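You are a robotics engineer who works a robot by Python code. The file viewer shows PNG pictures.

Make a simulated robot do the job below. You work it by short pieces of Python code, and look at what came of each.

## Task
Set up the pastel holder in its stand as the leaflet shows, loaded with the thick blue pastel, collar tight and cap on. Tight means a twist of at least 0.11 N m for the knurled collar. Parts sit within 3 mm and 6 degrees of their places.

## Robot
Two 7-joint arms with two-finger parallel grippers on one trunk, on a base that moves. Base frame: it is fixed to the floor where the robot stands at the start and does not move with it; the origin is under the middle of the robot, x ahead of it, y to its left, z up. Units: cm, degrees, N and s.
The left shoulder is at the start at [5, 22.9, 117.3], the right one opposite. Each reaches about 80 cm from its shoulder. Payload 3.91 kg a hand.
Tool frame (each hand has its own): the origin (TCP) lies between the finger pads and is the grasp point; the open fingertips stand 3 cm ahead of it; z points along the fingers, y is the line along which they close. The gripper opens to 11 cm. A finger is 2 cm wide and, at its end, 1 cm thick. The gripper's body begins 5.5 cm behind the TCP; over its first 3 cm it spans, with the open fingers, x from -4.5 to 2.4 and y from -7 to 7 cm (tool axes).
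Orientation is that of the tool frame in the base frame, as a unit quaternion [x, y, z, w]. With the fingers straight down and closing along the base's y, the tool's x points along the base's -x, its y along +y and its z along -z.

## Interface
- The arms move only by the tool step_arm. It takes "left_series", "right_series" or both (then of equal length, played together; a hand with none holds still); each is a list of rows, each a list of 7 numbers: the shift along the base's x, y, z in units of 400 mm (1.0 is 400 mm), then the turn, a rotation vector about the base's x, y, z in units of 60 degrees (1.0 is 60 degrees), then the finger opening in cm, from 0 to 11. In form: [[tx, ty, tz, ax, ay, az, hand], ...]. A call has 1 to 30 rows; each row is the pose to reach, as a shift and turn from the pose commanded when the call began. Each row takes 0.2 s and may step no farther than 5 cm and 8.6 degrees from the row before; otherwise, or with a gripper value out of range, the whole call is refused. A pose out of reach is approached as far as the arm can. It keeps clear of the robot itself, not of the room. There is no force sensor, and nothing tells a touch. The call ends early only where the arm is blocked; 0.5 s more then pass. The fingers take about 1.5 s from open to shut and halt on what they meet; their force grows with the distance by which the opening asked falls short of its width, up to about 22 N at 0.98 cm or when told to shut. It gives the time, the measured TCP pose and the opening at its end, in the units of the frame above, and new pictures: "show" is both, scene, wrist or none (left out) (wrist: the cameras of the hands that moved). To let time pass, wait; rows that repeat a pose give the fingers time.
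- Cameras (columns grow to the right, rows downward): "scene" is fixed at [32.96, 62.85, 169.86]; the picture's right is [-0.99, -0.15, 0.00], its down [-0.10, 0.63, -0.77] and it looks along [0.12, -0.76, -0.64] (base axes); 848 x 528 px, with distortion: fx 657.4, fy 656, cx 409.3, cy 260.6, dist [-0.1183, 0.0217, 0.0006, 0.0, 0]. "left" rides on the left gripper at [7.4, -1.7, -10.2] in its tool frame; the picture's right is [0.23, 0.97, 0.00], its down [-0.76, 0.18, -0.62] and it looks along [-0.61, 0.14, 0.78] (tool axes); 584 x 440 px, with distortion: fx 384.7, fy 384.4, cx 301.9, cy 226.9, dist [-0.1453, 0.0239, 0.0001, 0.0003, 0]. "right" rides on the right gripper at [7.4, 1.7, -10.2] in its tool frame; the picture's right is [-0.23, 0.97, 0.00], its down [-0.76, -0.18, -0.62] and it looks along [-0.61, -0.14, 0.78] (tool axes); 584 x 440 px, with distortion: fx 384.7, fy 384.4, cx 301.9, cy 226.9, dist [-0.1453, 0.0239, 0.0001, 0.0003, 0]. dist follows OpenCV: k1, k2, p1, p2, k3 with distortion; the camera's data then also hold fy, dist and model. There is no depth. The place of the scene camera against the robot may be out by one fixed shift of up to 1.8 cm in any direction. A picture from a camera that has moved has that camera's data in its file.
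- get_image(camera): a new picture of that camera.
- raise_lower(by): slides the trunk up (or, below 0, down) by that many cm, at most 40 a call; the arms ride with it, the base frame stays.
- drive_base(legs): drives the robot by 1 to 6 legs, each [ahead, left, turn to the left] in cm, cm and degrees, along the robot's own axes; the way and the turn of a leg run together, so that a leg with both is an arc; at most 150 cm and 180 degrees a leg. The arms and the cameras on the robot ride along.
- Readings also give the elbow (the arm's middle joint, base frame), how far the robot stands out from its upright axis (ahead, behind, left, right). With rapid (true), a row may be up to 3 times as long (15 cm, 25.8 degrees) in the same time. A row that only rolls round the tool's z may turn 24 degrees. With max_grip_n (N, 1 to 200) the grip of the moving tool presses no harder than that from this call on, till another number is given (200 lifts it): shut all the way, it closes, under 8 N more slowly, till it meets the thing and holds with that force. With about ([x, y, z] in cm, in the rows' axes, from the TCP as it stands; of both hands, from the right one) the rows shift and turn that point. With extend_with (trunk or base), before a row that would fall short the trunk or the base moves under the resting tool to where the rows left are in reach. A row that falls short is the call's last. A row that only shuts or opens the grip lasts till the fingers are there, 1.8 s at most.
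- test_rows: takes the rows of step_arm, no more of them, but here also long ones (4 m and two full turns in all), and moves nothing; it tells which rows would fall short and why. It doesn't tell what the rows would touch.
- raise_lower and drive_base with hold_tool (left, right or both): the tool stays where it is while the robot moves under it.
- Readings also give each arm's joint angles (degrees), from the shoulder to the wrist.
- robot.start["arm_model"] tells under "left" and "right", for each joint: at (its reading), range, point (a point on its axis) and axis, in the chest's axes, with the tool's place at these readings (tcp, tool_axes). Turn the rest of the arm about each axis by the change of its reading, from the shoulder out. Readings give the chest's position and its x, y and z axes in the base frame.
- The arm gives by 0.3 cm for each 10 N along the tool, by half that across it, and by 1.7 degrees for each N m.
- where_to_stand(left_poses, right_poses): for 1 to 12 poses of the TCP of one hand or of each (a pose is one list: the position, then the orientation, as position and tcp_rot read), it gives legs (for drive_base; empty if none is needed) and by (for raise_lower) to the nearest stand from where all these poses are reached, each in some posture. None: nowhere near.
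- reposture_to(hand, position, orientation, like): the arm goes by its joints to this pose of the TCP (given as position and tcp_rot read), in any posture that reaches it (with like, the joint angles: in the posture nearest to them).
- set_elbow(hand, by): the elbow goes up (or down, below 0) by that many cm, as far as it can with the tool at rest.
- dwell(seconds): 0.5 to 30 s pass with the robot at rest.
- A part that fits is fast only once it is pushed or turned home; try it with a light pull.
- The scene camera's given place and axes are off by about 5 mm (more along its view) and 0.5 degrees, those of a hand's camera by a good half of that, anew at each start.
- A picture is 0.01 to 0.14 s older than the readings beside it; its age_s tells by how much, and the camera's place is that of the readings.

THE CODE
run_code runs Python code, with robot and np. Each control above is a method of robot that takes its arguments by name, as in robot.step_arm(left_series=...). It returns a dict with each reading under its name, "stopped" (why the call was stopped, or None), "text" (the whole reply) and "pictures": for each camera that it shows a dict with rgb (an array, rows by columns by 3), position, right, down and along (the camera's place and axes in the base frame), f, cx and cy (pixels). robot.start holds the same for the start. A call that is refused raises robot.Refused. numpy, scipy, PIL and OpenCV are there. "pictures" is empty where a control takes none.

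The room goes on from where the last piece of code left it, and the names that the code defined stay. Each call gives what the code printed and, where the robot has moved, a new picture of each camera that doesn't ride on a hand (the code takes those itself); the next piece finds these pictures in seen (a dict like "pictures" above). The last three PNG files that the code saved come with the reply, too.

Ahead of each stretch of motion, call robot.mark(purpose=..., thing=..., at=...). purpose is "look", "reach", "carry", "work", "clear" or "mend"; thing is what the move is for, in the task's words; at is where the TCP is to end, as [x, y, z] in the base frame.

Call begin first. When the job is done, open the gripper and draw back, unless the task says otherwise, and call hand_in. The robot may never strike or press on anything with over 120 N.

Request:
begin()

```text
The code runs in /workdir/runs/start0.
clock: 0.0
left_position: [35.04, -2.57, 109.55]
left_tcp_rot: [0.0, 1.0, 0.0, -0.001]
left_width: 11.01
left_joint angles: [103.2, 11.6, -82.5, 103.1, -75.1, 96.8, -86.7]
left_elbow: [34.98, 27.4, 124.69]
right_position: [32.35, -44.3, 111.64]
right_tcp_rot: [0.0, 1.0, 0.0, 0.0]
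right_width: 10.97
right_joint angles: [48.7, 90.0, -22.9, 112.5, -79.5, 113.7, -155.3]
right_elbow: [6.69, -53.73, 118.19]
trunk travel left (down, up): [-39.3, 11.0]
robot x, y, heading: [0.2, 0.17, -0.0]
stands out: [41.3, 29.5, 32.3, 59.7]
chest position: [-0.07, 0.08, 117.41]
chest axes: [[1.0, 0.0, 0.0], [0.0, 1.0, 0.0], [0.0, 0.0, 1.0]]
at 0 s; pictures: scene
```

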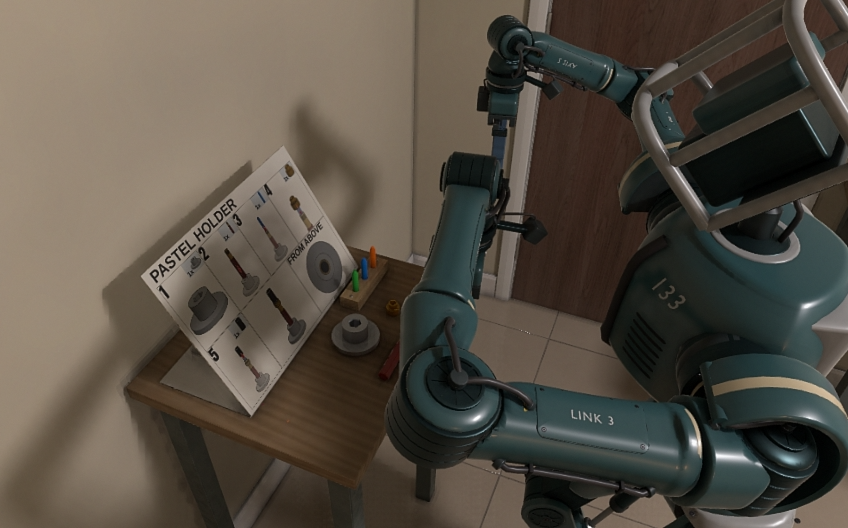

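```python
from PIL import Image
import cv2, json
print(robot.start.keys())
print(robot.start['arm_model'])
pics={}
for c in ['scene','left','right']:
    r=robot.get_image(camera=c)
    p=r['pictures'][c]; pics[c]=p
    print(c,{k:v for k,v in p.items() if k!='rgb'})
Image.fromarray(pics['left']['rgb']).resize((1168,880),Image.LANCZOS).save('l.png')
Image.fromarray(pics['right']['rgb']).resize((1168,880),Image.LANCZOS).save('r.png')
Image.fromarray(pics['scene']['rgb'][130:430,130:440]).resize((1240,1200),Image.LANCZOS).save('s.png')
```

```text
dict_keys(['stopped', 'text', 'clock', 'left_position', 'left_tcp_rot', 'left_width', 'left_joint angles', 'left_elbow', 'right_position', 'right_tcp_rot', 'right_width', 'right_joint angles', 'right_elbow', 'trunk travel left (down, up)', 'robot x, y, heading', 'stands out', 'chest position', 'chest axes', 'pictures', 'arm_model'])
{'left': {'at': [103.15, 11.62, -82.46, 103.12, -75.05, 96.77, -86.75], 'range': [[-66.0, 170.0], [-23.0, 147.0], [-147.0, 147.0], [2.0, 144.0], [-164.0, 164.0], [-115.0, 115.0], [-172.0, 172.0]], 'point': [[5.0, 16.46, 0.0], [5.0, 22.9, 0.0], [13.87, 24.77, 2.07], [34.9, 27.2, 7.26], [36.29, 17.63, 8.9], [35.14, -2.59, 11.31], [35.14, -2.59, 5.81]], 'axis': [[0.0, -1.0, 0.0], [-0.2276, 0.0, 0.9738], [-0.9538, -0.2014, -0.2229], [0.2513, -0.1285, -0.9593], [0.0562, 0.9914, -0.118], [0.9984, -0.0566, 0.0002], [-0.0002, 0.0002, 1.0]], 'slides': [False, False, False, False, False, False, False], 'tcp': [35.15, -2.59, -7.69], 'tool_axes': [[-1.0, -0.0001, -0.0002], [-0.0001, 1.0, -0.0002], [0.0002, -0.0002, -1.0]]}, 'right': {'at': [48.71, 90.03, -22.88, 112.52, -79.47, 113.71, -155.28], 'range': [[-66.0, 170.0], [-23.0, 147.0], [-147.0, 147.0], [2.0, 144.0], [-164.0, 164.0], [-115.0, 115.0], [-172.0, 172.0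]], 'point': [[5.0, -16.46, 0.0], [5.0, -22.9, 0.0], [5.0, -32.2, 0.0], [6.79, -53.9, 0.88], [15.46, -52.07, 5.08], [32.43, -44.26, 13.28], [32.43, -44.26, 7.78]], 'axis': [[0.0, -1.0, 0.0], [-0.6599, 0.0, -0.7513], [-0.0004, -1.0, 0.0004], [-0.4356, 0.0005, 0.9001], [0.8317, 0.3829, 0.4022], [-0.4182, 0.9084, 0.0], [0.0, 0.0001, -1.0]], 'slides': [False, False, False, False, False, False, False], 'tcp': [32.43, -44.26, -5.72], 'tool_axes': [[-1.0, 0.0001, 0.0], [0.0001, 1.0, 0.0001], [0.0, 0.0001, -1.0]]}}
scene {'position': array([ 32.96,  62.85, 169.86]), 'right': array([-0.988 , -0.1544,  0.    ]), 'down': array([-0.0988,  0.6321, -0.7686]), 'along': array([ 0.1187, -0.7593, -0.6398]), 'f': 657.4, 'cx': 409.3, 'cy': 260.6, 'fy': 656.0, 'dist': array([-0.1183,  0.0217,  0.0006,  0.    ,  0.    ]), 'model': 'radial', 'age_s': 0.096}
left {'position': array([ 27.86,  -4.35, 119.82]), 'right': array([-2.277e-01,  9.737e-01, -6.000e-04]), 'down': array([0.761 , 0.1783, 0.6238]), 'along': array([ 0.6075,  0.1416, -0.7816]), 'f': 384.7, 'cx': 301.9, 'cy': 226.9, 'fy': 384.4, 'dist': array([-1.453e-01,  2.390e-02,  1.000e-04,  3.000e-04,  0.000e+00]), 'model': 'radial', 'age_s': 0.068}
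right {'position': array([ 25.06, -42.56, 122.05]), 'right': array([ 2.269e-01,  9.739e-01, -2.000e-04]), 'down': array([ 0.7613, -0.1772,  0.6238]), 'along': array([ 0.6075, -0.1417, -0.7816]), 'f': 384.7, 'cx': 301.9, 'cy': 226.9, 'fy': 384.4, 'dist': array([-1.453e-01,  2.390e-02,  1.000e-04,  3.000e-04,  0.000e+00]), 'model': 'radial', 'age_s': 0.081}
at 0 s; pictures: l.png, r.png, s.png
```

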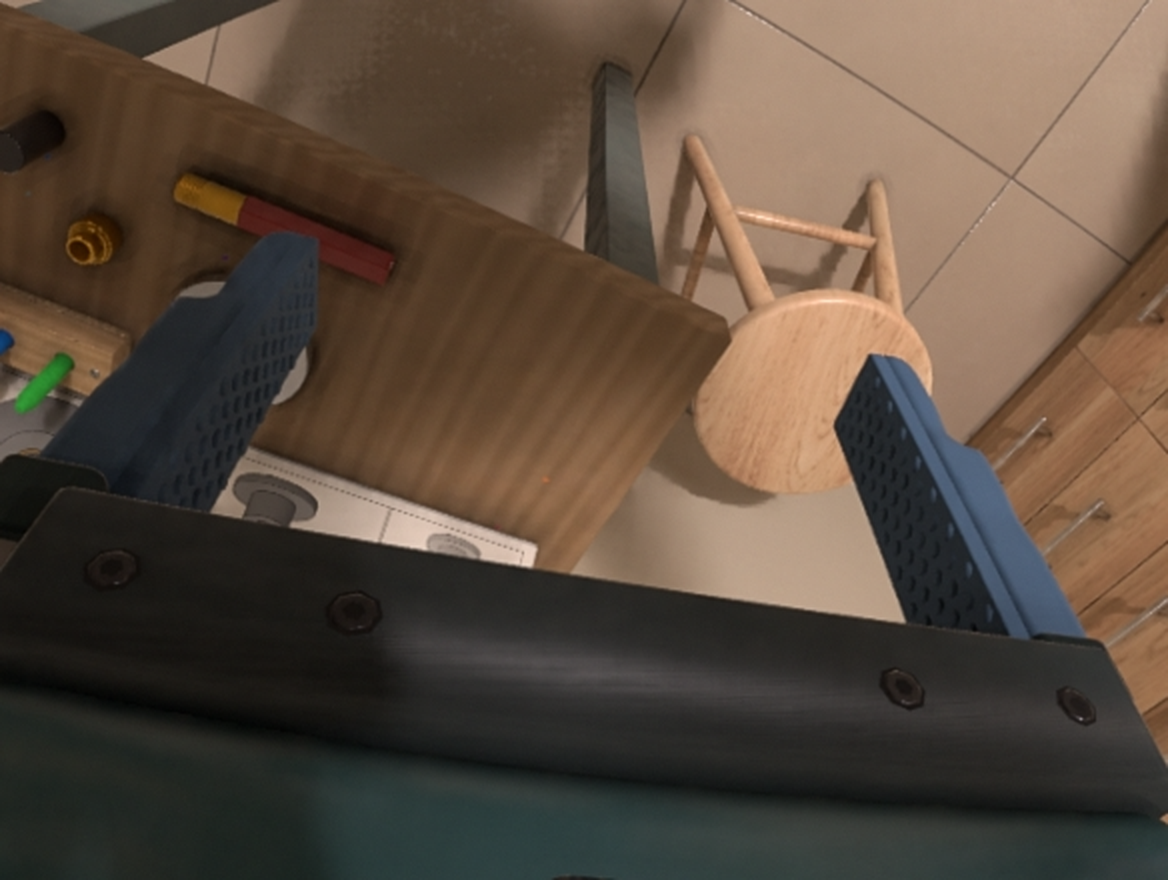

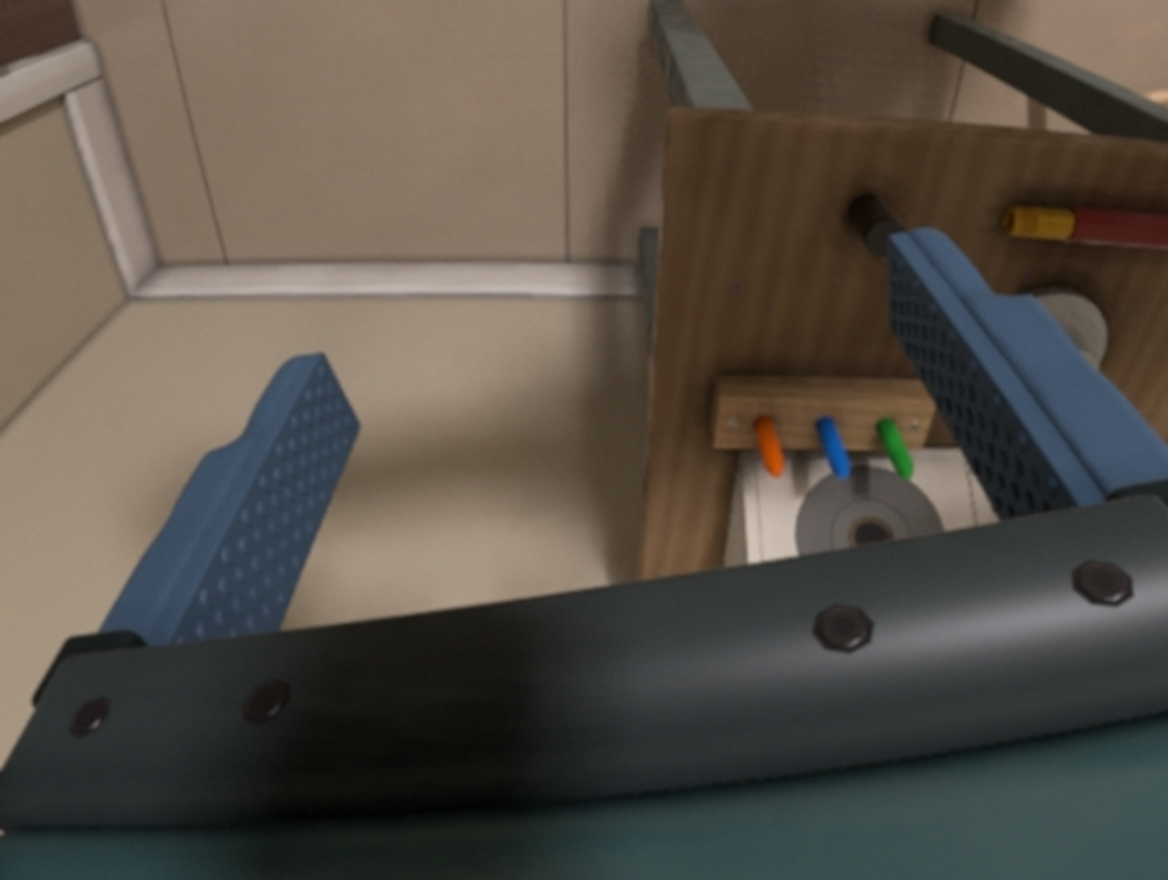

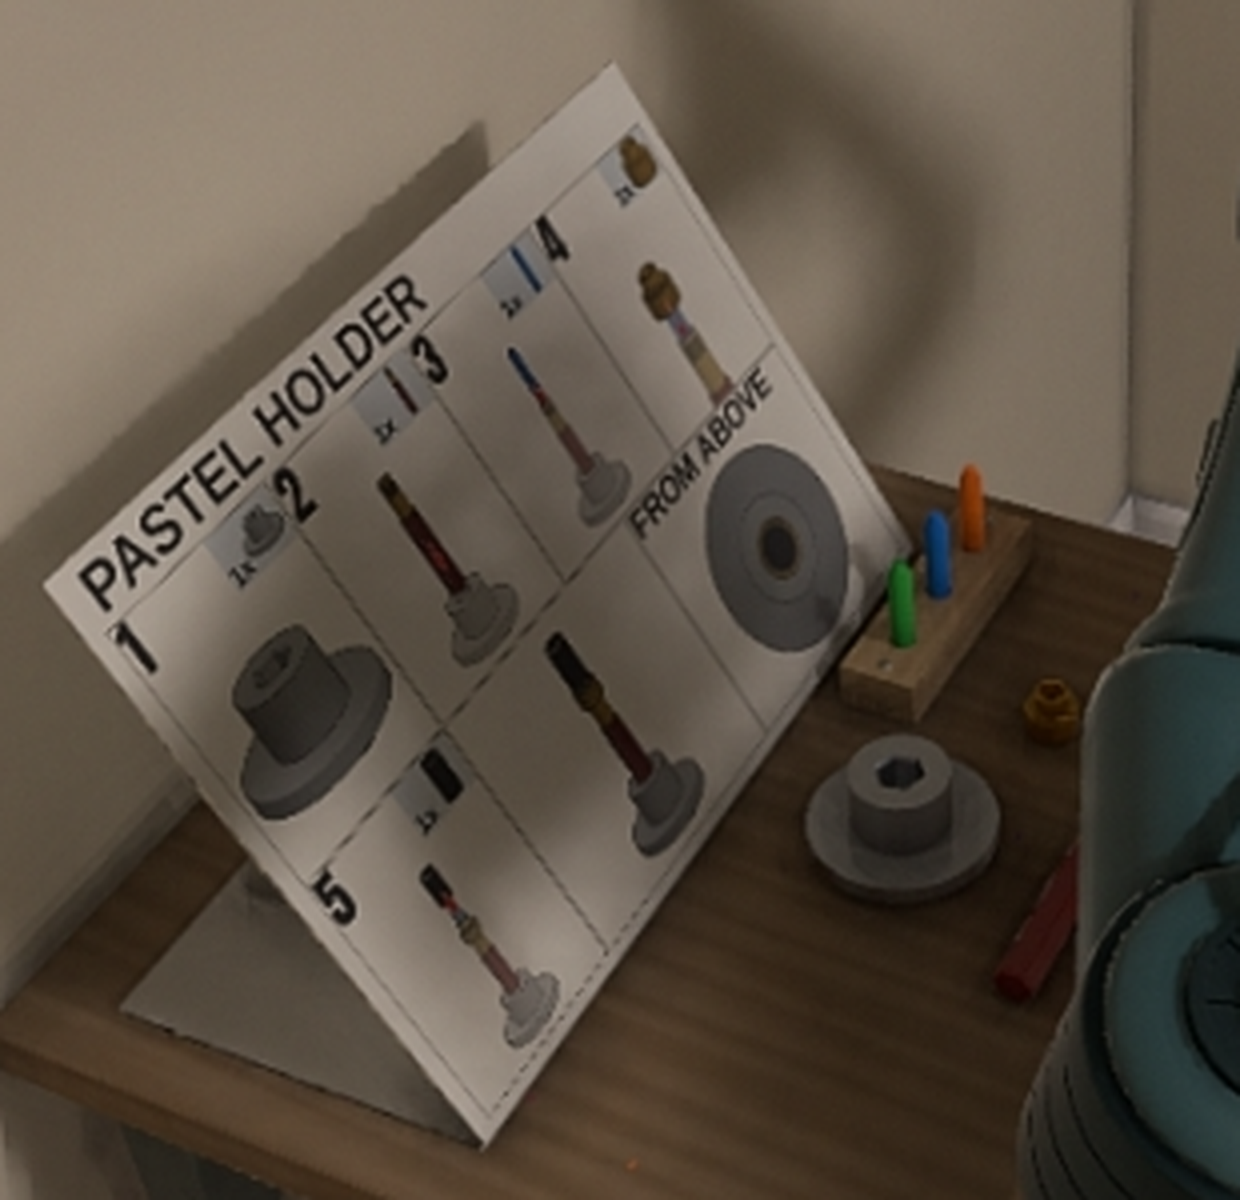

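```python
from scipy.spatial.transform import Rotation as Rot
def KD(p):
    return np.array([[p['f'],0,p['cx']],[0,p['fy'],p['cy']],[0,0,1.]]),np.array(p['dist'],float)
def Rcam(p):
    M=np.array([p['right'],p['down'],p['along']],float).T
    u,s,vt=np.linalg.svd(M); return u@vt
def ray(p,u,v):
    K,D=KD(p)
    x=cv2.undistortPointsIter(np.array([[[u,v]]],float),K,D,None,None,(3,100,1e-9))[0,0]
    d=Rcam(p)@np.array([x[0],x[1],1.]); return np.array(p['position'],float),d/np.linalg.norm(d)
def proj(p,X):
    K,D=KD(p); X=np.atleast_2d(np.array(X,float))
    c=(X-p['position'])@Rcam(p)
    return cv2.projectPoints(c,np.zeros(3),np.zeros(3),K,D)[0][:,0]
def onz(p,u,v,z):
    o,d=ray(p,u,v); return o+d*(z-o[2])/d[2]
def tri(*obs):
    A=np.zeros((3,3));b=np.zeros(3);rs=[]
    for p,u,v in obs:
        o,d=ray(p,u,v);M=np.eye(3)-np.outer(d,d);A+=M;b+=M@o;rs.append((o,d))
    X=np.linalg.solve(A,b)
    return X.round(2),[round(float(np.linalg.norm(np.cross(X-o,d))),2) for o,d in rs]
def crop(p,x0,y0,x1,y1,s,name,gain=1.0,grid=10,pts=None,gamma=1.0):
    im=np.array(Image.fromarray(p['rgb'][y0:y1,x0:x1]).resize(((x1-x0)*s,(y1-y0)*s),Image.BICUBIC)).astype(float)
    im=np.ascontiguousarray(np.clip(255*(im/255*gain)**gamma,0,255).astype(np.uint8))
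    if grid:
        for x in range((x0//grid+1)*grid,x1,grid):
            X=int((x-x0+.5)*s); cv2.line(im,(X,0),(X,8),(255,255,0),1); cv2.putText(im,str(x),(X-12,20),0,0.38,(255,255,0),1)
        for y in range((y0//grid+1)*grid,y1,grid):
            Y=int((y-y0+.5)*s); cv2.line(im,(0,Y),(8,Y),(255,255,0),1); cv2.putText(im,str(y),(10,Y+4),0,0.38,(255,255,0),1)
    if pts is not None:
        for q in pts:
            cv2.circle(im,(int((q[0]-x0+.5)*s),int((q[1]-y0+.5)*s)),1,(0,255,255),-1)
    if name: Image.fromarray(im).save(name)
    return im
np.set_printoptions(precision=3,suppress=True)
S0,L0,R0=pics['scene'],pics['left'],pics['right']
crop(S0,320,230,420,390,8,'a.png',1.6)
crop(L0,0,40,210,220,6,'b.png',1.6)
crop(R0,320,40,584,260,5,'c.png',1.6)
```

```text
at 0 s; pictures: a.png, b.png, c.png
```

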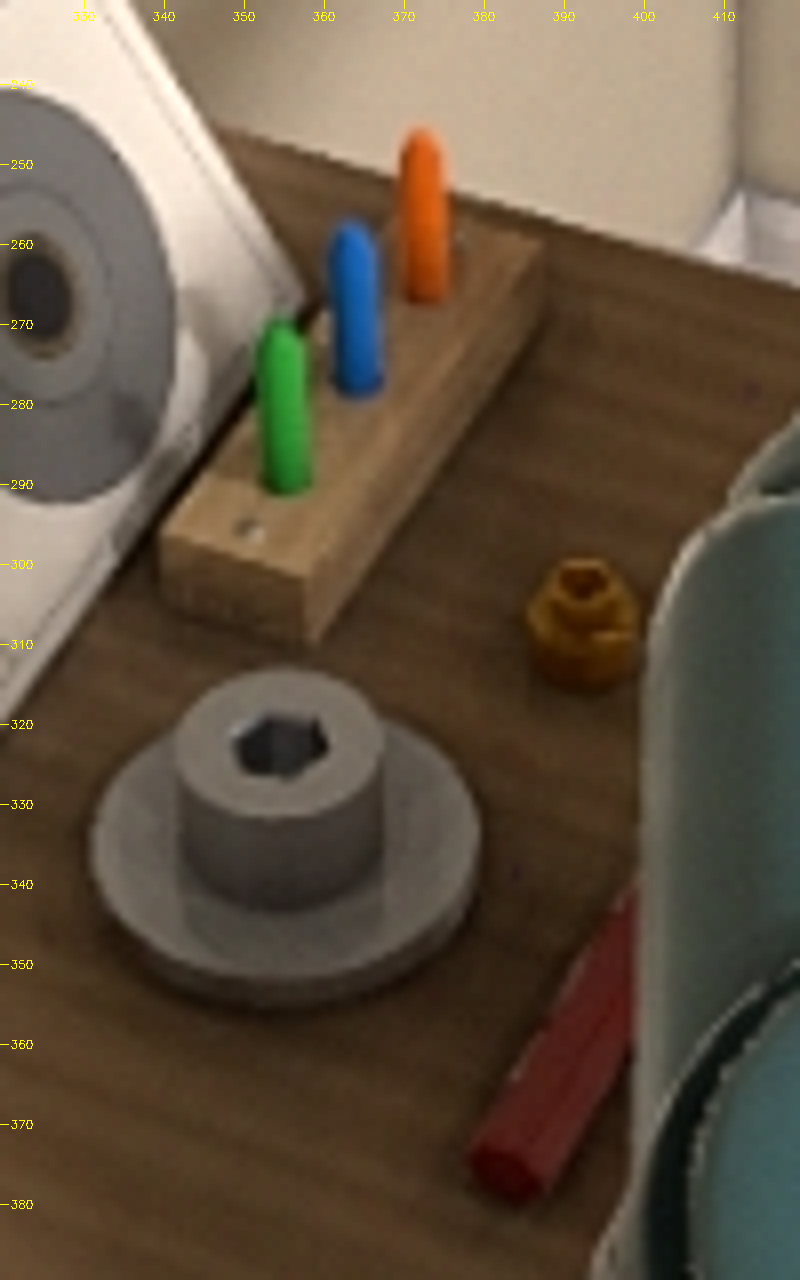

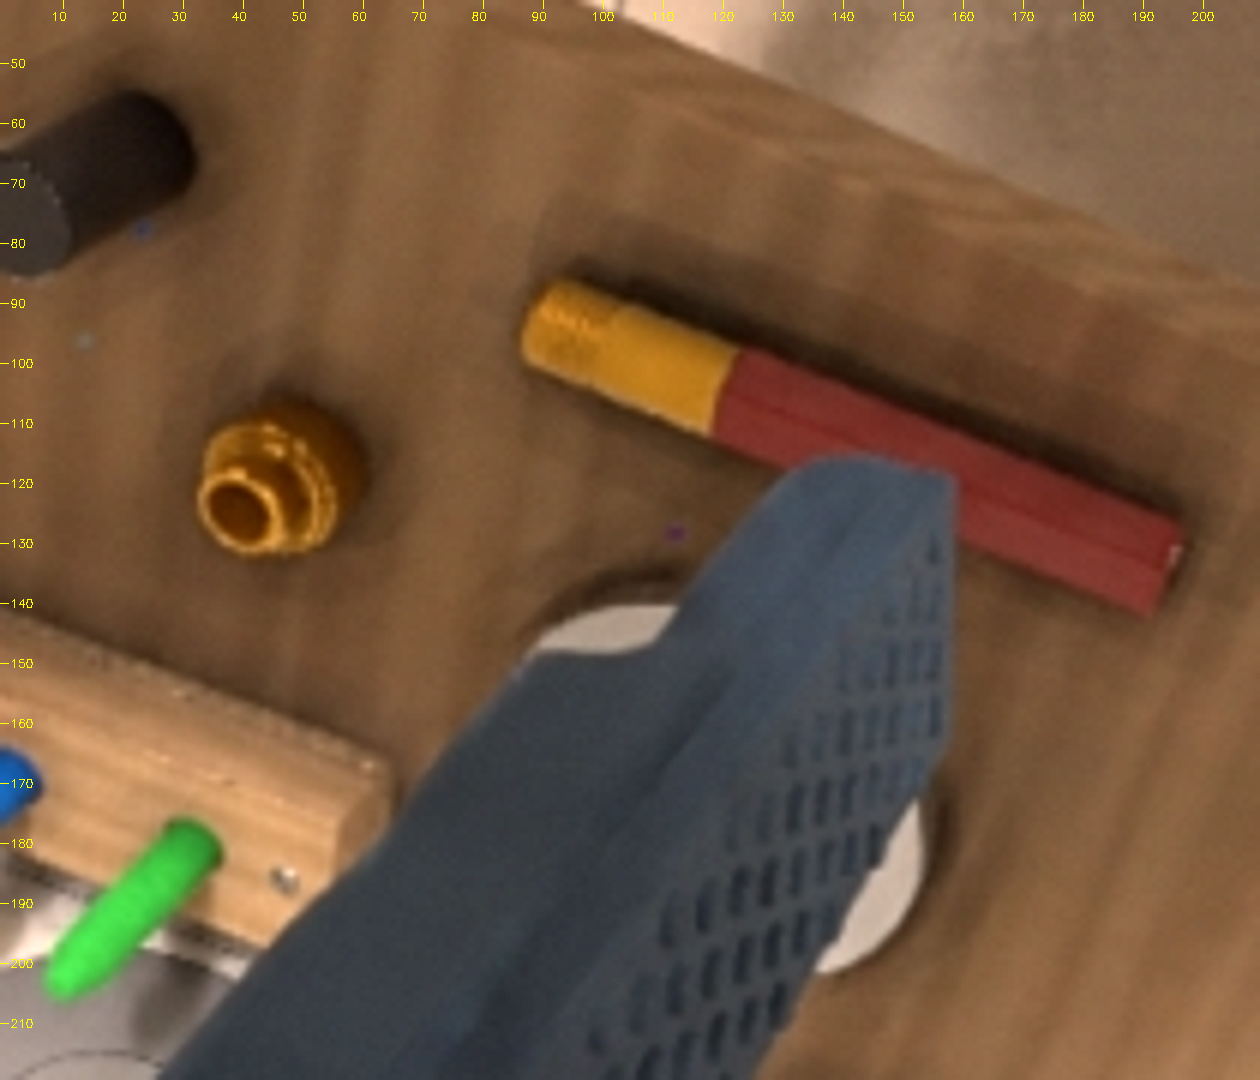

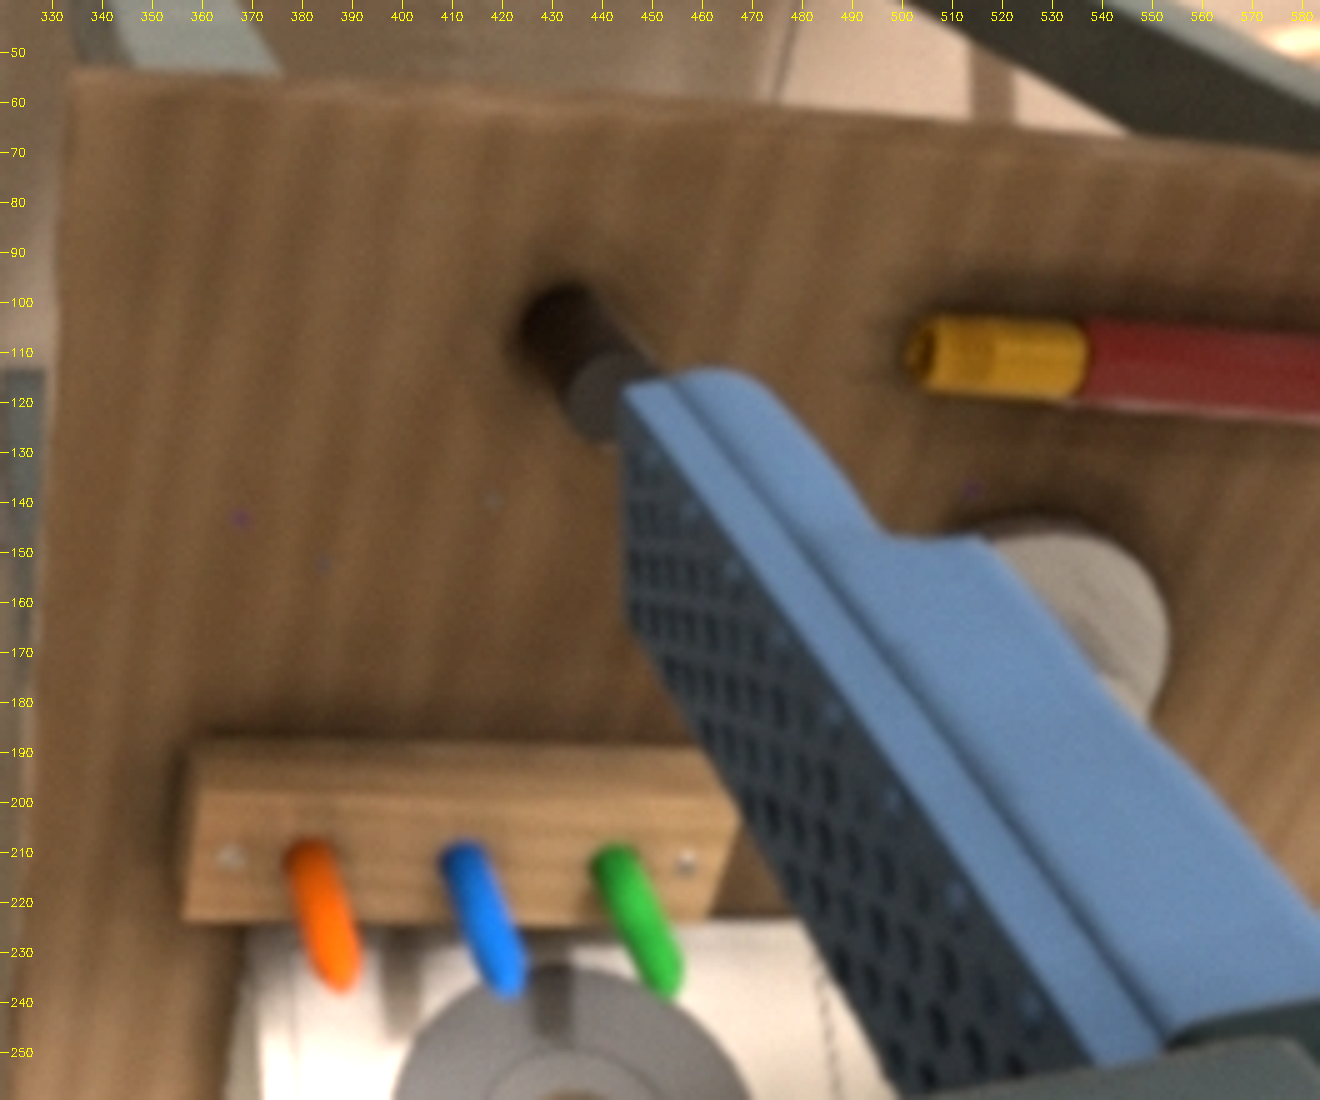

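```python
print('purple spot',tri((L0,112,128.3),(R0,514,137.3)), tri((L0,112,128.3),(R0,514,137.3),(S0,384,338.5)))
print('grey spot',tri((L0,13.5,96.2),(R0,418,139.3)))
print('screw',tri((L0,47,186),(R0,456.7,212.3)),tri((L0,47,186),(R0,456.7,212.3),(S0,350.7,295.3)))
print('green tip',tri((L0,9.5,203.5),(R0,453,237)),tri((L0,9.5,203.5),(R0,453,237),(S0,354.5,270)))
print('green base',tri((L0,31,181),(R0,442.5,213)),tri((L0,31,181),(R0,442.5,213),(S0,355.3,289)))
print('blue tip',tri((R0,421.3,237),(S0,363.5,258)))
print('blue base',tri((R0,412.5,212.5),(S0,364.3,277.5)))
print('collar top',tri((L0,39.5,124.7),(S0,392.3,302)))
print('cap top',tri((L0,3,76),(R0,441,119)))
print('brass/red',tri((L0,120,104.5),(R0,535,111.5)))
print('brass end',tri((L0,91,93),(R0,504.5,110.5)))
print('red end',tri((L0,193.5,134),(S0,382.5,376.5)))
# leaflet
src=np.float32([[130+44/4,130+583/4],[130+613/4,130+62/4],[130+915/4,130+550/4],[130+484/4,130+1150/4]])-0.5
W,H=1400,1000
M=cv2.getPerspectiveTransform(src,np.float32([[0,0],[W,0],[W,H],[0,H]]))
acc=[robot.get_image(camera='scene')['pictures']['scene']['rgb'].astype(float) for i in range(6)]
avg=np.mean(acc,0)
im=cv2.warpPerspective(avg.astype(np.float32),M,(W,H),flags=cv2.INTER_CUBIC)
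Image.fromarray(np.clip(im*1.6,0,255).astype(np.uint8)).save('a.png')
```

```text
purple spot (array([ 49.7 , -21.54,  80.15]), [0.07, 0.07]) (array([ 50.43, -21.42,  79.28]), [0.59, 0.34, 0.54])
grey spot (array([ 47.79, -33.48,  79.93]), [0.0, 0.0])
screw (array([ 57.9 , -29.48,  82.46]), [0.1, 0.1]) (array([ 58.66, -29.5 ,  81.77]), [0.52, 0.27, 0.43])
green tip (array([ 57.53, -31.47,  87.32]), [0.13, 0.13]) (array([ 58.15, -31.49,  86.79]), [0.47, 0.21, 0.35])
green base (array([ 57.44, -31.42,  82.64]), [0.1, 0.1]) (array([ 58.19, -31.44,  81.89]), [0.55, 0.25, 0.42])
blue tip (array([ 57.45, -35.17,  86.7 ]), [0.07, 0.07])
blue base (array([ 57.51, -35.11,  81.6 ]), [0.05, 0.05])
collar top (array([ 51.02, -30.8 ,  79.76]), [0.0, 0.0])
cap top (array([ 43.91, -31.65,  83.58]), [0.0, 0.0])
brass/red (array([ 45.96, -19.93,  81.55]), [0.08, 0.08])
brass end (array([ 45.49, -23.39,  80.95]), [0.07, 0.07])
red end (array([ 49.49, -12.51,  78.45]), [0.17, 0.17])
at 0 s; pictures: a.png
```

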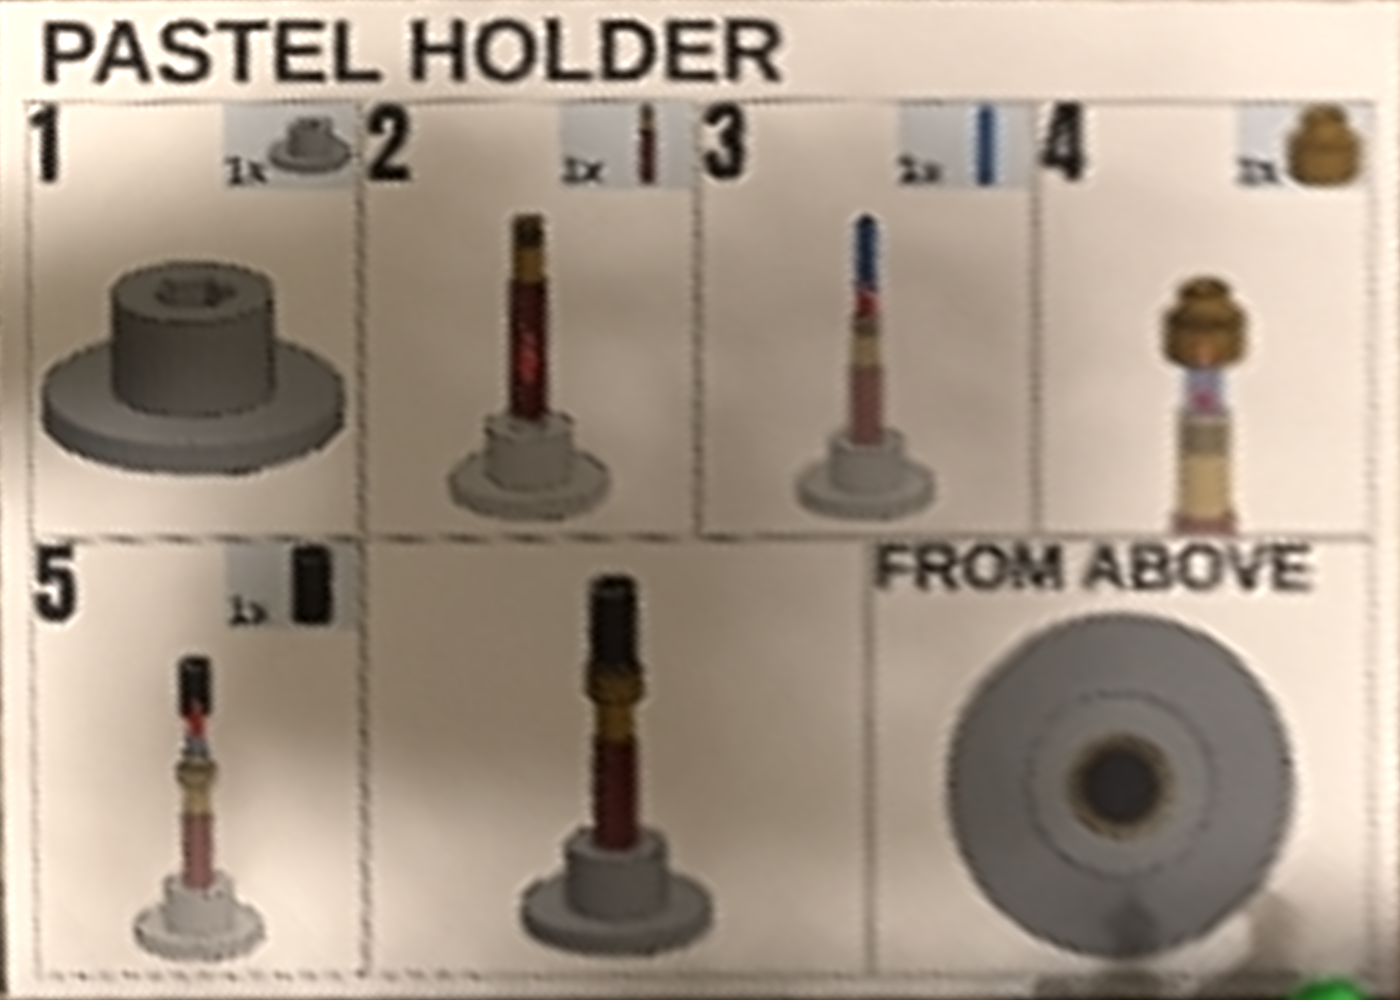

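```python
from scipy.optimize import least_squares
S0=dict(S0); S0['rgb']=np.clip(avg+.5,0,255).astype(np.uint8)
com=[((112,128.3),(514,137.3),(384,338.5)),((47,186),(456.7,212.3),(350.7,295.3)),((9.5,203.5),(453,237),(354.5,270)),((31,181),(442.5,213),(355.3,289))]
Xs=[tri((L0,*a),(R0,*b))[0] for a,b,c in com]
print(proj(S0,Xs)-np.array([c for a,b,c in com]))
def f(x):
    q=dict(S0);q['position']=S0['position']+x
    return np.r_[(proj(q,Xs)-np.array([c for a,b,c in com])).ravel(),x/1.0]
s=least_squares(f,np.zeros(3));print(s.x,s.fun)
Sc=dict(S0);Sc['position']=S0['position']+s.x
print('red end',tri((L0,193.5,134),(Sc,382.5,376.5)), onz(L0,193.5,134,80.9), onz(Sc,382.5,376.5,80.9))
print('brass end',onz(L0,91,93,80.9),onz(R0,504.5,110.5,80.9))
print('collar top',tri((L0,39.5,124.7),(Sc,392.3,302)))
print('blue tip',tri((R0,421.3,237),(Sc,363.5,258)))
for z in (81,): print('flange',onz(Sc,330.7,335,z),onz(Sc,379.7,335,z),onz(Sc,355,351.7,z),onz(L0,108,140.3,z),onz(L0,153.5,182,z),onz(R0,531,146.3,z),onz(R0,553.3,167,z))
for z in (83.5,84,84.5): print('top',onz(Sc,354.5,322.5,z),onz(Sc,341.3,322.5,z),onz(Sc,367.7,322.5,z))
print('leaflet bottom',onz(Sc,250.5,417,80),onz(Sc,358.3,267,80))
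print('table corners',onz(Sc,124,389,80),onz(Sc,356,485,80),onz(L0,363,160,80),onz(R0,335,54,80))
# top-down rectification of stand top
def ortho(p,cx,cy,z,half,n,name=None,gain=1.6):
    g=np.linspace(-half,half,n); Y,X=np.meshgrid(cy-g,cx-g)
    P=np.c_[X.ravel(),Y.ravel(),np.full(n*n,z)]
    uv=proj(p,P).reshape(n,n,2).astype(np.float32)
    im=cv2.remap(p['rgb'],uv[...,0],uv[...,1],cv2.INTER_CUBIC)
    im=np.clip(im.astype(float)*gain,0,255).astype(np.uint8)
    if name: Image.fromarray(im).save(name)
    return im
c=onz(Sc,354.5,322.5,84.2)
ortho(Sc,c[0],c[1],84.2,3,600,'a.png')
ortho(Sc,55,-20,80,30,900,'b.png')
```

```text
[[ 6.654 -3.884]
 [ 5.736 -2.458]
 [ 4.709 -2.249]
 [ 5.455 -3.111]]
[-0.969 -0.716  0.252] [ 0.927 -0.809  0.19   0.405 -0.908  0.605 -0.03  -0.288 -0.969 -0.716
  0.252]
red end (array([ 48.38, -12.07,  80.26]), [0.0, 0.0]) [ 48.05  -11.948  80.9  ] [ 48.268 -11.546  80.9  ]
brass end [ 45.426 -23.391  80.9  ] [ 45.591 -23.355  80.9  ]
collar top (array([ 49.59, -29.16,  82.25]), [0.02, 0.02])
blue tip (array([ 56.44, -35.32,  87.58]), [0.1, 0.1])
flange [ 59.678 -19.835  81.   ] [ 50.623 -21.278  81.   ] [ 54.277 -16.442  81.   ] [ 50.77  -21.711  81.   ] [ 55.36  -16.359  81.   ] [ 50.972 -19.606  81.   ] [ 54.672 -16.099  81.   ]
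top [ 55.315 -21.35   83.5  ] [ 57.735 -20.965  83.5  ] [ 52.898 -21.734  83.5  ]
top [ 55.181 -20.868  84.   ] [ 57.587 -20.485  84.   ] [ 52.777 -21.249  84.   ]
top [ 55.046 -20.386  84.5  ] [ 57.438 -20.006  84.5  ] [ 52.656 -20.765  84.5  ]
leaflet bottom [68.75   0.037 80.   ] [ 59.058 -41.05   80.   ]
table corners [93.192 -1.791 80.   ] [48.461  9.71  80.   ] [47.411  7.545 80.   ] [ 35.82  -41.499  80.   ]
at 0 s; pictures: a.png, b.png
```

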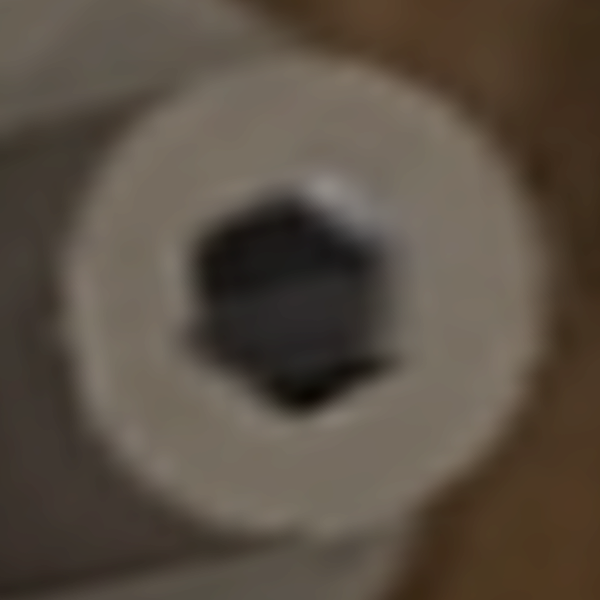

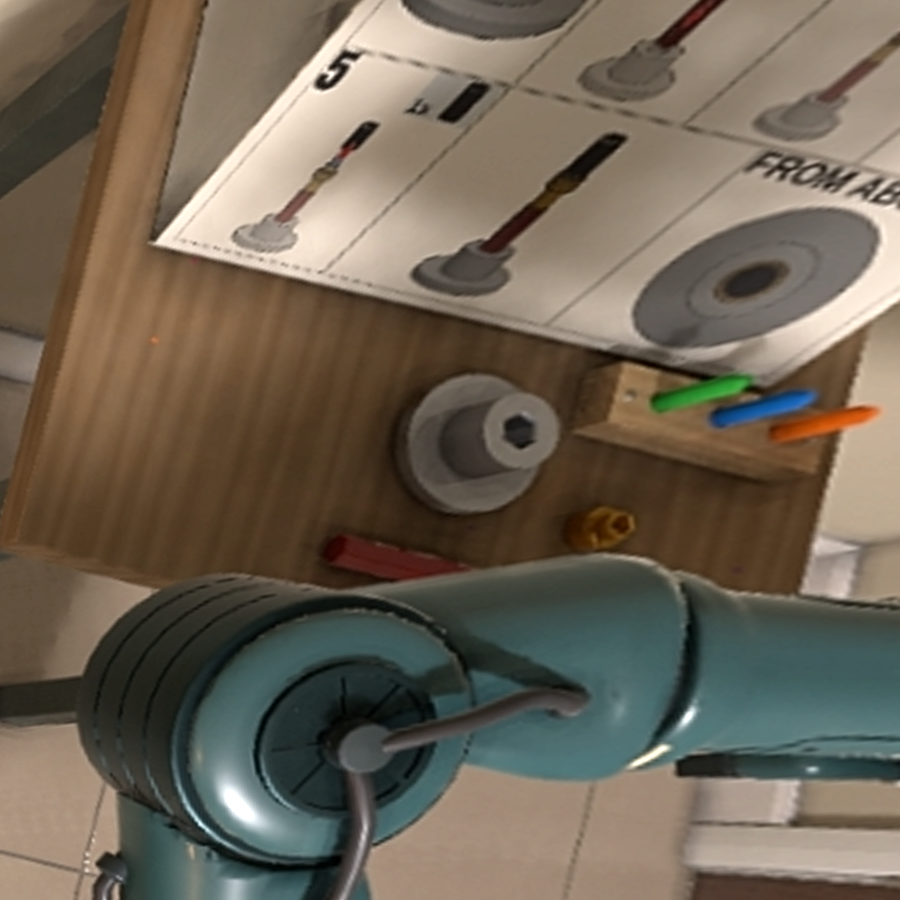

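```python
def az(a): a=np.radians(a); return np.array([np.cos(a),np.sin(a),0.])
UP=np.array([0,0,1.])
def frame(x,z):
    z=np.array(z,float);z/=np.linalg.norm(z);x=np.array(x,float);x=x-z*(x@z);x/=np.linalg.norm(x)
    return Rot.from_matrix(np.c_[x,np.cross(z,x),z])
def down(a): return frame(az(a),-UP)      # a = azimuth of tool x (camera side)
def pitched(fwd,b,p):
    p=np.radians(p); return frame(fwd*np.sin(p)+b*np.cos(p),fwd*np.cos(p)-b*np.sin(p))
def pose(P,R): return [float(v) for v in P]+[float(v) for v in R.as_quat()]
Rg=pitched(-UP,az(-103),10); Pg=np.array([46.54,-18.9,80.82])-2.45*Rg.apply([0,0,1])
stand=np.array([55.15,-20.7,84.2])
rp=[pose([56.6,-35.2,87.5],down(-103)),pose([55.15,-20.7,103],down(180)),pose([49.6,-29.2,83.3],down(-103)),pose([43.9,-31.6,84.5],down(-103)),pose([55.15,-20.7,105],down(180))]
for a in (-88,-28):
    Ri=pitched(az(a),UP,10); Pi=np.array([55.15,-20.7,88.4])-2.45*Ri.apply([0,0,1])
    r=robot.where_to_stand(left_poses=[pose(Pg,Rg),pose(Pi,Ri),pose(Pi+[0,0,5],Ri)],right_poses=rp); print(a,r['text'])
# own kinematics
AM=robot.start['arm_model']
def fk(h,q,chest=np.array([-0.07,0.08,117.41]),hd=0):
    m=AM[h];R=np.eye(3);t=np.zeros(3);pts=[]
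    for i in range(7):
        a=np.array(m['axis'][i]);a=a/np.linalg.norm(a);p=np.array(m['point'][i])
        pts.append(R@p+t)
        Ri=Rot.from_rotvec(a*np.radians(q[i]-m['at'][i])).as_matrix()
        t=R@(p-Ri@p)+t;R=R@Ri
    H=Rot.from_euler('z',hd,degrees=True).as_matrix()
    return H@(R@np.array(m['tcp'])+t)+chest,Rot.from_matrix(H@R@np.array(m['tool_axes']).T),np.array(pts)@H.T+chest
def ik(h,P,R,q0,chest=np.array([-0.07,0.08,117.41]),hd=0):
    rg=np.array(AM[h]['range']);q0=np.clip(q0,rg[:,0]+2.1,rg[:,1]-2.1)
    def f(q):
        p,r,_=fk(h,q,chest,hd);return np.r_[p-P,(r*R.inv()).as_rotvec()*30,(q-q0)*0.002]
    s=least_squares(f,q0,bounds=(rg[:,0]+2,rg[:,1]-2));return s.x,np.linalg.norm(s.fun[:6])
for ch,hd in (((0,0,117.4),0),((0,0,107.4),0),((3,-8,109),-13),((3,-6,109),-20)):
    ch=np.array(ch,float);print(ch,hd)
    q=np.array(AM['left']['at']);q,e=ik('left',Pg,Rg,q,ch,hd);print(' grasp',q.round(),round(e,2))
    for a in (-88,-28):
        Ri=pitched(az(a),UP,10); Pi=np.array([55.15,-20.7,88.4])-2.45*Ri.apply([0,0,1])
        q2,e=ik('left',Pi,Ri,q,ch,hd);print(' ins',a,q2.round(),round(e,2),fk('left',q2,ch,hd)[2][3].round())
    q=np.array(AM['right']['at'])
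    for p_ in rp:
        q,e=ik('right',np.array(p_[:3]),Rot.from_quat(p_[3:]),q,ch,hd);print(' R',q.round(),round(e,2))
```

```text
-88 legs: [[15.0, -7.5, 0.0]]
by: 0.0
-28 legs: [[7.5, -15.0, 0.0]]
by: 0.0
[  0.    0.  117.4] 0
 grasp [  69.  -21.  -90.   47. -115.   86.  -33.] 4.92
 ins -88 [ 50. -14. -36.  31. -76.  57. -96.] 0.0 [29. 14. 99.]
 ins -28 [  13.  -21.  -28.   70. -162.    8.  -28.] 6.0 [13. 11. 90.]
 R [ 106.   40. -145.  100. -116.   42. -170.] 16.11
 R [ 114.   30. -123.   76.  -64.   77. -143.] 0.0
 R [ 104.   38. -145.  106. -113.   43. -170.] 10.58
 R [ 106.   46. -145.  115. -116.   49. -170.] 9.74
 R [ 115.   31. -120.   76.  -65.   80. -143.] 0.0
[  0.    0.  107.4] 0
 grasp [  82.  -21.  -90.   51. -103.   92.  -31.] 4.09
 ins -88 [ 52.  -6. -43.  53. -79.  53. -72.] 0.0 [30. 18. 90.]
 ins -28 [ 107.  -21. -134.   83. -162.   59.  134.] 2.34 [ 33.  10. 114.]
 R [ 120.   41. -145.  108. -107.   50. -170.] 18.48
 R [ 124.   27. -123.   70.  -57.   87. -147.] 0.0
 R [ 119.   39. -145.  115. -104.   50. -170.] 12.66
 R [ 122.   46. -145.  125. -105.   57. -170.] 12.03
 R [ 125.   27. -122.   68.  -56.   90. -148.] 0.0
[  3.  -8. 109.] -13
 grasp [  88.    5. -100.   81.  -93.   89.  -13.] 0.0
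 ins -88 [ 39.  29. -45.  88. -70.  42. -63.] 0.0 [34. 23. 88.]
 ins -28 [ 115.   -9. -145.  111. -162.   79.  150.] 3.23 [ 39.   1. 120.]
 R [ 120.   15. -145.  104.  -98.   37. -170.] 15.82
 R [ 120.    1. -120.   59.  -49.   84. -145.] 0.0
 R [ 119.   10. -145.  109.  -93.   36. -170.] 10.42
 R [ 122.   17. -145.  118.  -95.   39. -170.] 8.75
 R [ 122.    0. -120.   57.  -47.   86. -147.] 0.0
[  3.  -6. 109.] -20
 grasp [  88.   11. -100.   85.  -93.   89.   -9.] 0.0
 ins -88 [ 35.  36. -42.  94. -71.  37. -60.] 0.0 [37. 24. 89.]
 ins -28 [ 113.   -3. -145.  114. -162.   84.  149.] 2.8 [ 42.   1. 119.]
 R [ 119.    8. -145.  100. -100.   33. -170.] 17.37
 R [ 116.   -7. -116.   48.  -51.   88. -152.] 0.0
 R [ 118.    3. -145.  106.  -95.   33. -170.] 12.06
 R [ 122.   10. -145.  115.  -97.   35. -170.] 10.4
 R [ 118.   -8. -117.   45.  -50.   90. -153.] 0.0
at 0 s; pictures: scene
```

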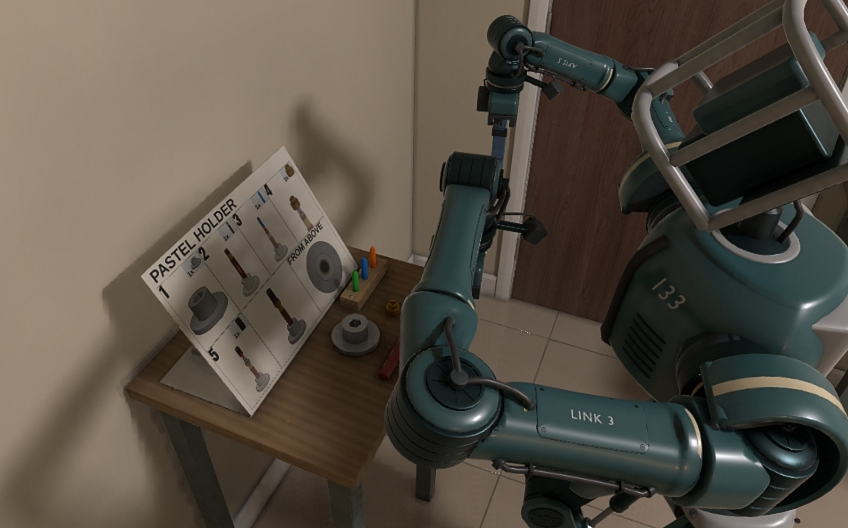

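```python
print('door foot',onz(Sc,520,300,0),onz(Sc,600,318,0),'leg',onz(Sc,425,500,0))
print('left cam in scene',proj(Sc,L0['position']),'right cam',proj(Sc,R0['position']))
rp=[(np.array([56.6,-35.2,87.5]),down(135)),(np.array([55.15,-20.7,103]),down(180)),(np.array([49.6,-29.2,83.3]),down(180)),(np.array([43.9,-31.6,84.5]),down(180)),(np.array([55.15,-20.7,105]),down(180))]
for ch,hd in (((0,0,117.4),-20),((2,-4,117.4),-20),((3,-8,117.4),-13),((4,-6,117.4),-18),((0,0,110),-20)):
    ch=np.array(ch,float);print(ch,hd)
    q=np.array(AM['left']['at']);q,e=ik('left',Pg,Rg,q,ch,hd);print(' grasp',q.round(),round(e,2))
    for a in (-88,):
        Ri=pitched(az(a),UP,10); Pi=np.array([55.15,-20.7,88.4])-2.45*Ri.apply([0,0,1])
        q2,e=ik('left',Pi,Ri,q,ch,hd);print(' ins',a,q2.round(),round(e,2),fk('left',q2,ch,hd)[2][3].round())
    q=np.array(AM['right']['at'])
    for P,R in rp:
        q,e=ik('right',P,R,q,ch,hd);print(' R',q.round(),round(e,2))
crop(S0,420,0,620,280,4,'a.png',2.0)
```

```text
door foot [  18.538 -123.162    0.   ] [ -11.221 -117.838    0.   ] leg [ 42.682 -35.163   0.   ]
left cam in scene [[523.661 237.032]] right cam [[545.728  91.738]]
[  0.    0.  117.4] -20
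 grasp [  78.   -4. -103.   55.  -96.   82.  -21.] 0.0
 ins -88 [ 36.  18. -39.  69. -70.  42. -80.] 0.0 [33. 21. 94.]
 R [  78.   -5.  -62.    8. -120.   81. -143.] 0.64
 R [  85.   -4.  -64.   41. -114.  103. -158.] 0.0
 R [  63.   14.  -69.   59. -119.   88. -160.] 0.0
 R [  60.   27.  -68.   79. -118.   91. -154.] 0.0
 R [  88.   -5.  -64.   40. -113.  105. -159.] 0.0
[  2.   -4.  117.4] -20
 grasp [  78.    5. -103.   72. -100.   83.  -13.] 0.0
 ins -88 [ 29.  24. -36.  79. -71.  43. -77.] 0.0 [33. 22. 93.]
 R [  71.    3.  -61.   36. -123.   89. -127.] 0.0
 R [  82.   -5.  -62.   51. -115.  107. -150.] 0.0
 R [  60.   14.  -68.   67. -122.   91. -152.] 0.0
 R [  57.   26.  -67.   86. -120.   94. -147.] 0.0
 R [  85.   -5.  -62.   50. -113.  108. -150.] 0.0
[  3.   -8.  117.4] -13
 grasp [  78.    3. -103.   75. -101.   84.  -15.] 0.0
 ins -88 [ 31.  22. -39.  77. -70.  47. -79.] 0.0 [31. 20. 93.]
 R [  63.   16.  -58.   59. -125.   96. -114.] 0.0
 R [  78.    3.  -59.   65. -115.  111. -139.] 0.0
 R [  56.   21.  -66.   80. -123.   93. -142.] 0.0
 R [  52.   32.  -65.   97. -121.   96. -137.] 0.0
 R [  81.    2.  -59.   64. -113.  112. -139.] 0.0
[  4.   -6.  117.4] -18
 grasp [  78.    6. -102.   78. -101.   84.  -10.] 0.0
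 ins -88 [  78.   35. -120.   84. -130.  -31.   25.] 0.0 [ 45.  22. 111.]
 R [  65.   11.  -59.   53. -124.   94. -119.] 0.0
 R [  79.   -1.  -61.   62. -115.  110. -142.] 0.0
 R [  57.   18.  -68.   77. -123.   93. -146.] 0.0
 R [  54.   29.  -66.   94. -121.   96. -141.] 0.0
 R [  82.   -1.  -60.   61. -113.  111. -142.] 0.0
[  0.   0. 110.] -20
 grasp [  86.   -2. -101.   62.  -91.   88.  -19.] 0.0
 ins -88 [ 42.  25. -45.  79. -72.  38. -64.] 0.0 [36. 24. 90.]
 R [  83.   -2.  -61.   15. -120.   90. -140.] 0.02
 R [  94.   -8.  -60.   34. -113.  109. -162.] 0.0
 R [  68.   16.  -65.   65. -117.   97. -157.] 0.0
 R [  64.   27.  -63.   83. -115.  101. -152.] 0.0
 R [  97.   -9.  -60.   30. -112.  110. -163.] 0.0
at 0 s; pictures: a.png
```

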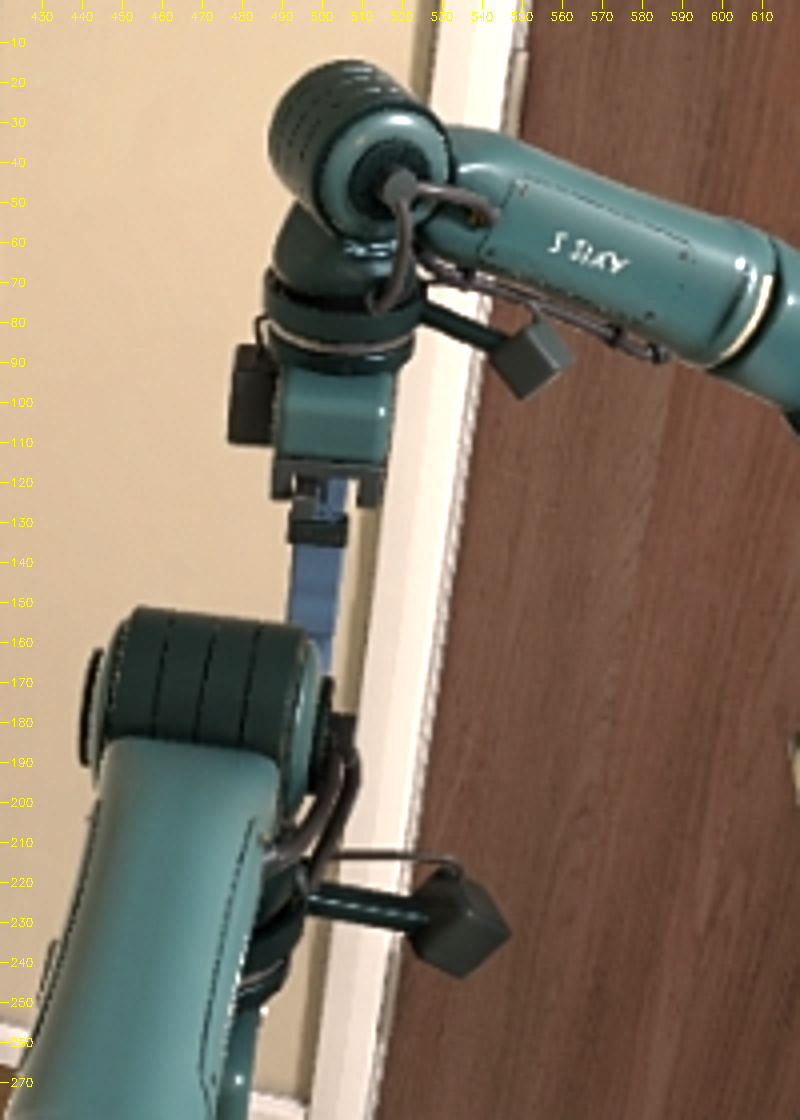

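```python
ST={}
def upd(r):
    for h in ('left','right'):
        if h+'_position' in r:
            ST[h]=dict(P=np.array(r[h+'_position'],float),R=Rot.from_quat(r[h+'_tcp_rot']),w=r[h+'_width'],q=r.get(h+'_joint angles'))
    return r
def show(r):
    print('t',r.get('clock'),'stopped',r['stopped'])
    for h in ('left','right'):
        s=ST[h];M=s['R'].as_matrix();print(h,s['P'],'x',M[:,0],'z',M[:,2],'w',s['w'],s['q'])
VIEWS={}
def snap(c,name=None,n=3):
    rs=[robot.get_image(camera=c) for i in range(n)]
    p=dict(rs[-1]['pictures'][c]);p['rgb']=np.clip(np.mean([r['pictures'][c]['rgb'] for r in rs],0)+.5,0,255).astype(np.uint8)
    p['cam']=c
    if c!='scene': p['P']=ST[c]['P'].copy();p['R']=ST[c]['R']
    if name: VIEWS[name]=p
    return p
def full(p,name,gain=1.4,pts=None): crop(p,0,0,p['rgb'].shape[1],p['rgb'].shape[0],2,name,gain,grid=50,pts=pts)
upd(robot.start)
for nm,p,h in (('L0',L0,'left'),('R0',R0,'right')):
    p['cam']=h;p['P']=ST[h]['P'].copy();p['R']=ST[h]['R'];VIEWS[nm]=p
S0['cam']='scene';VIEWS['S0']=S0
robot.mark(purpose='reach',thing='pastel holder barrel',at=[46.4,-19.3,83.2])
r=upd(robot.drive_base(legs=[[3.2,-4.6,-17]]));print(r['text'])
full(snap('left','L1'),'a.png');full(snap('right','R1'),'b.png')
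```

```text
clock: 1.5
left_position: [35.21, -17.61, 109.61]
left_tcp_rot: [0.148, 0.989, 0.001, 0.001]
left_width: 11.01
left_joint angles: [103.2, 11.6, -82.5, 103.1, -75.0, 96.8, -86.8]
left_elbow: [44.2, 10.93, 124.56]
right_position: [20.51, -56.77, 111.58]
right_tcp_rot: [0.149, 0.989, 0.0, -0.001]
right_width: 10.97
right_joint angles: [48.7, 90.1, -22.9, 112.5, -79.4, 113.7, -155.3]
right_elbow: [-7.09, -58.54, 118.16]
trunk travel left (down, up): [-39.3, 11.0]
robot x, y, heading: [2.65, -4.98, -17.2]
stands out: [41.3, 29.5, 32.3, 59.6]
chest position: [2.51, -4.88, 117.31]
chest axes: [[0.956, -0.2934, 0.0], [0.2934, 0.956, -0.0005], [0.0002, 0.0005, 1.0]]
at 1 s; pictures: scene, a.png, b.png
```

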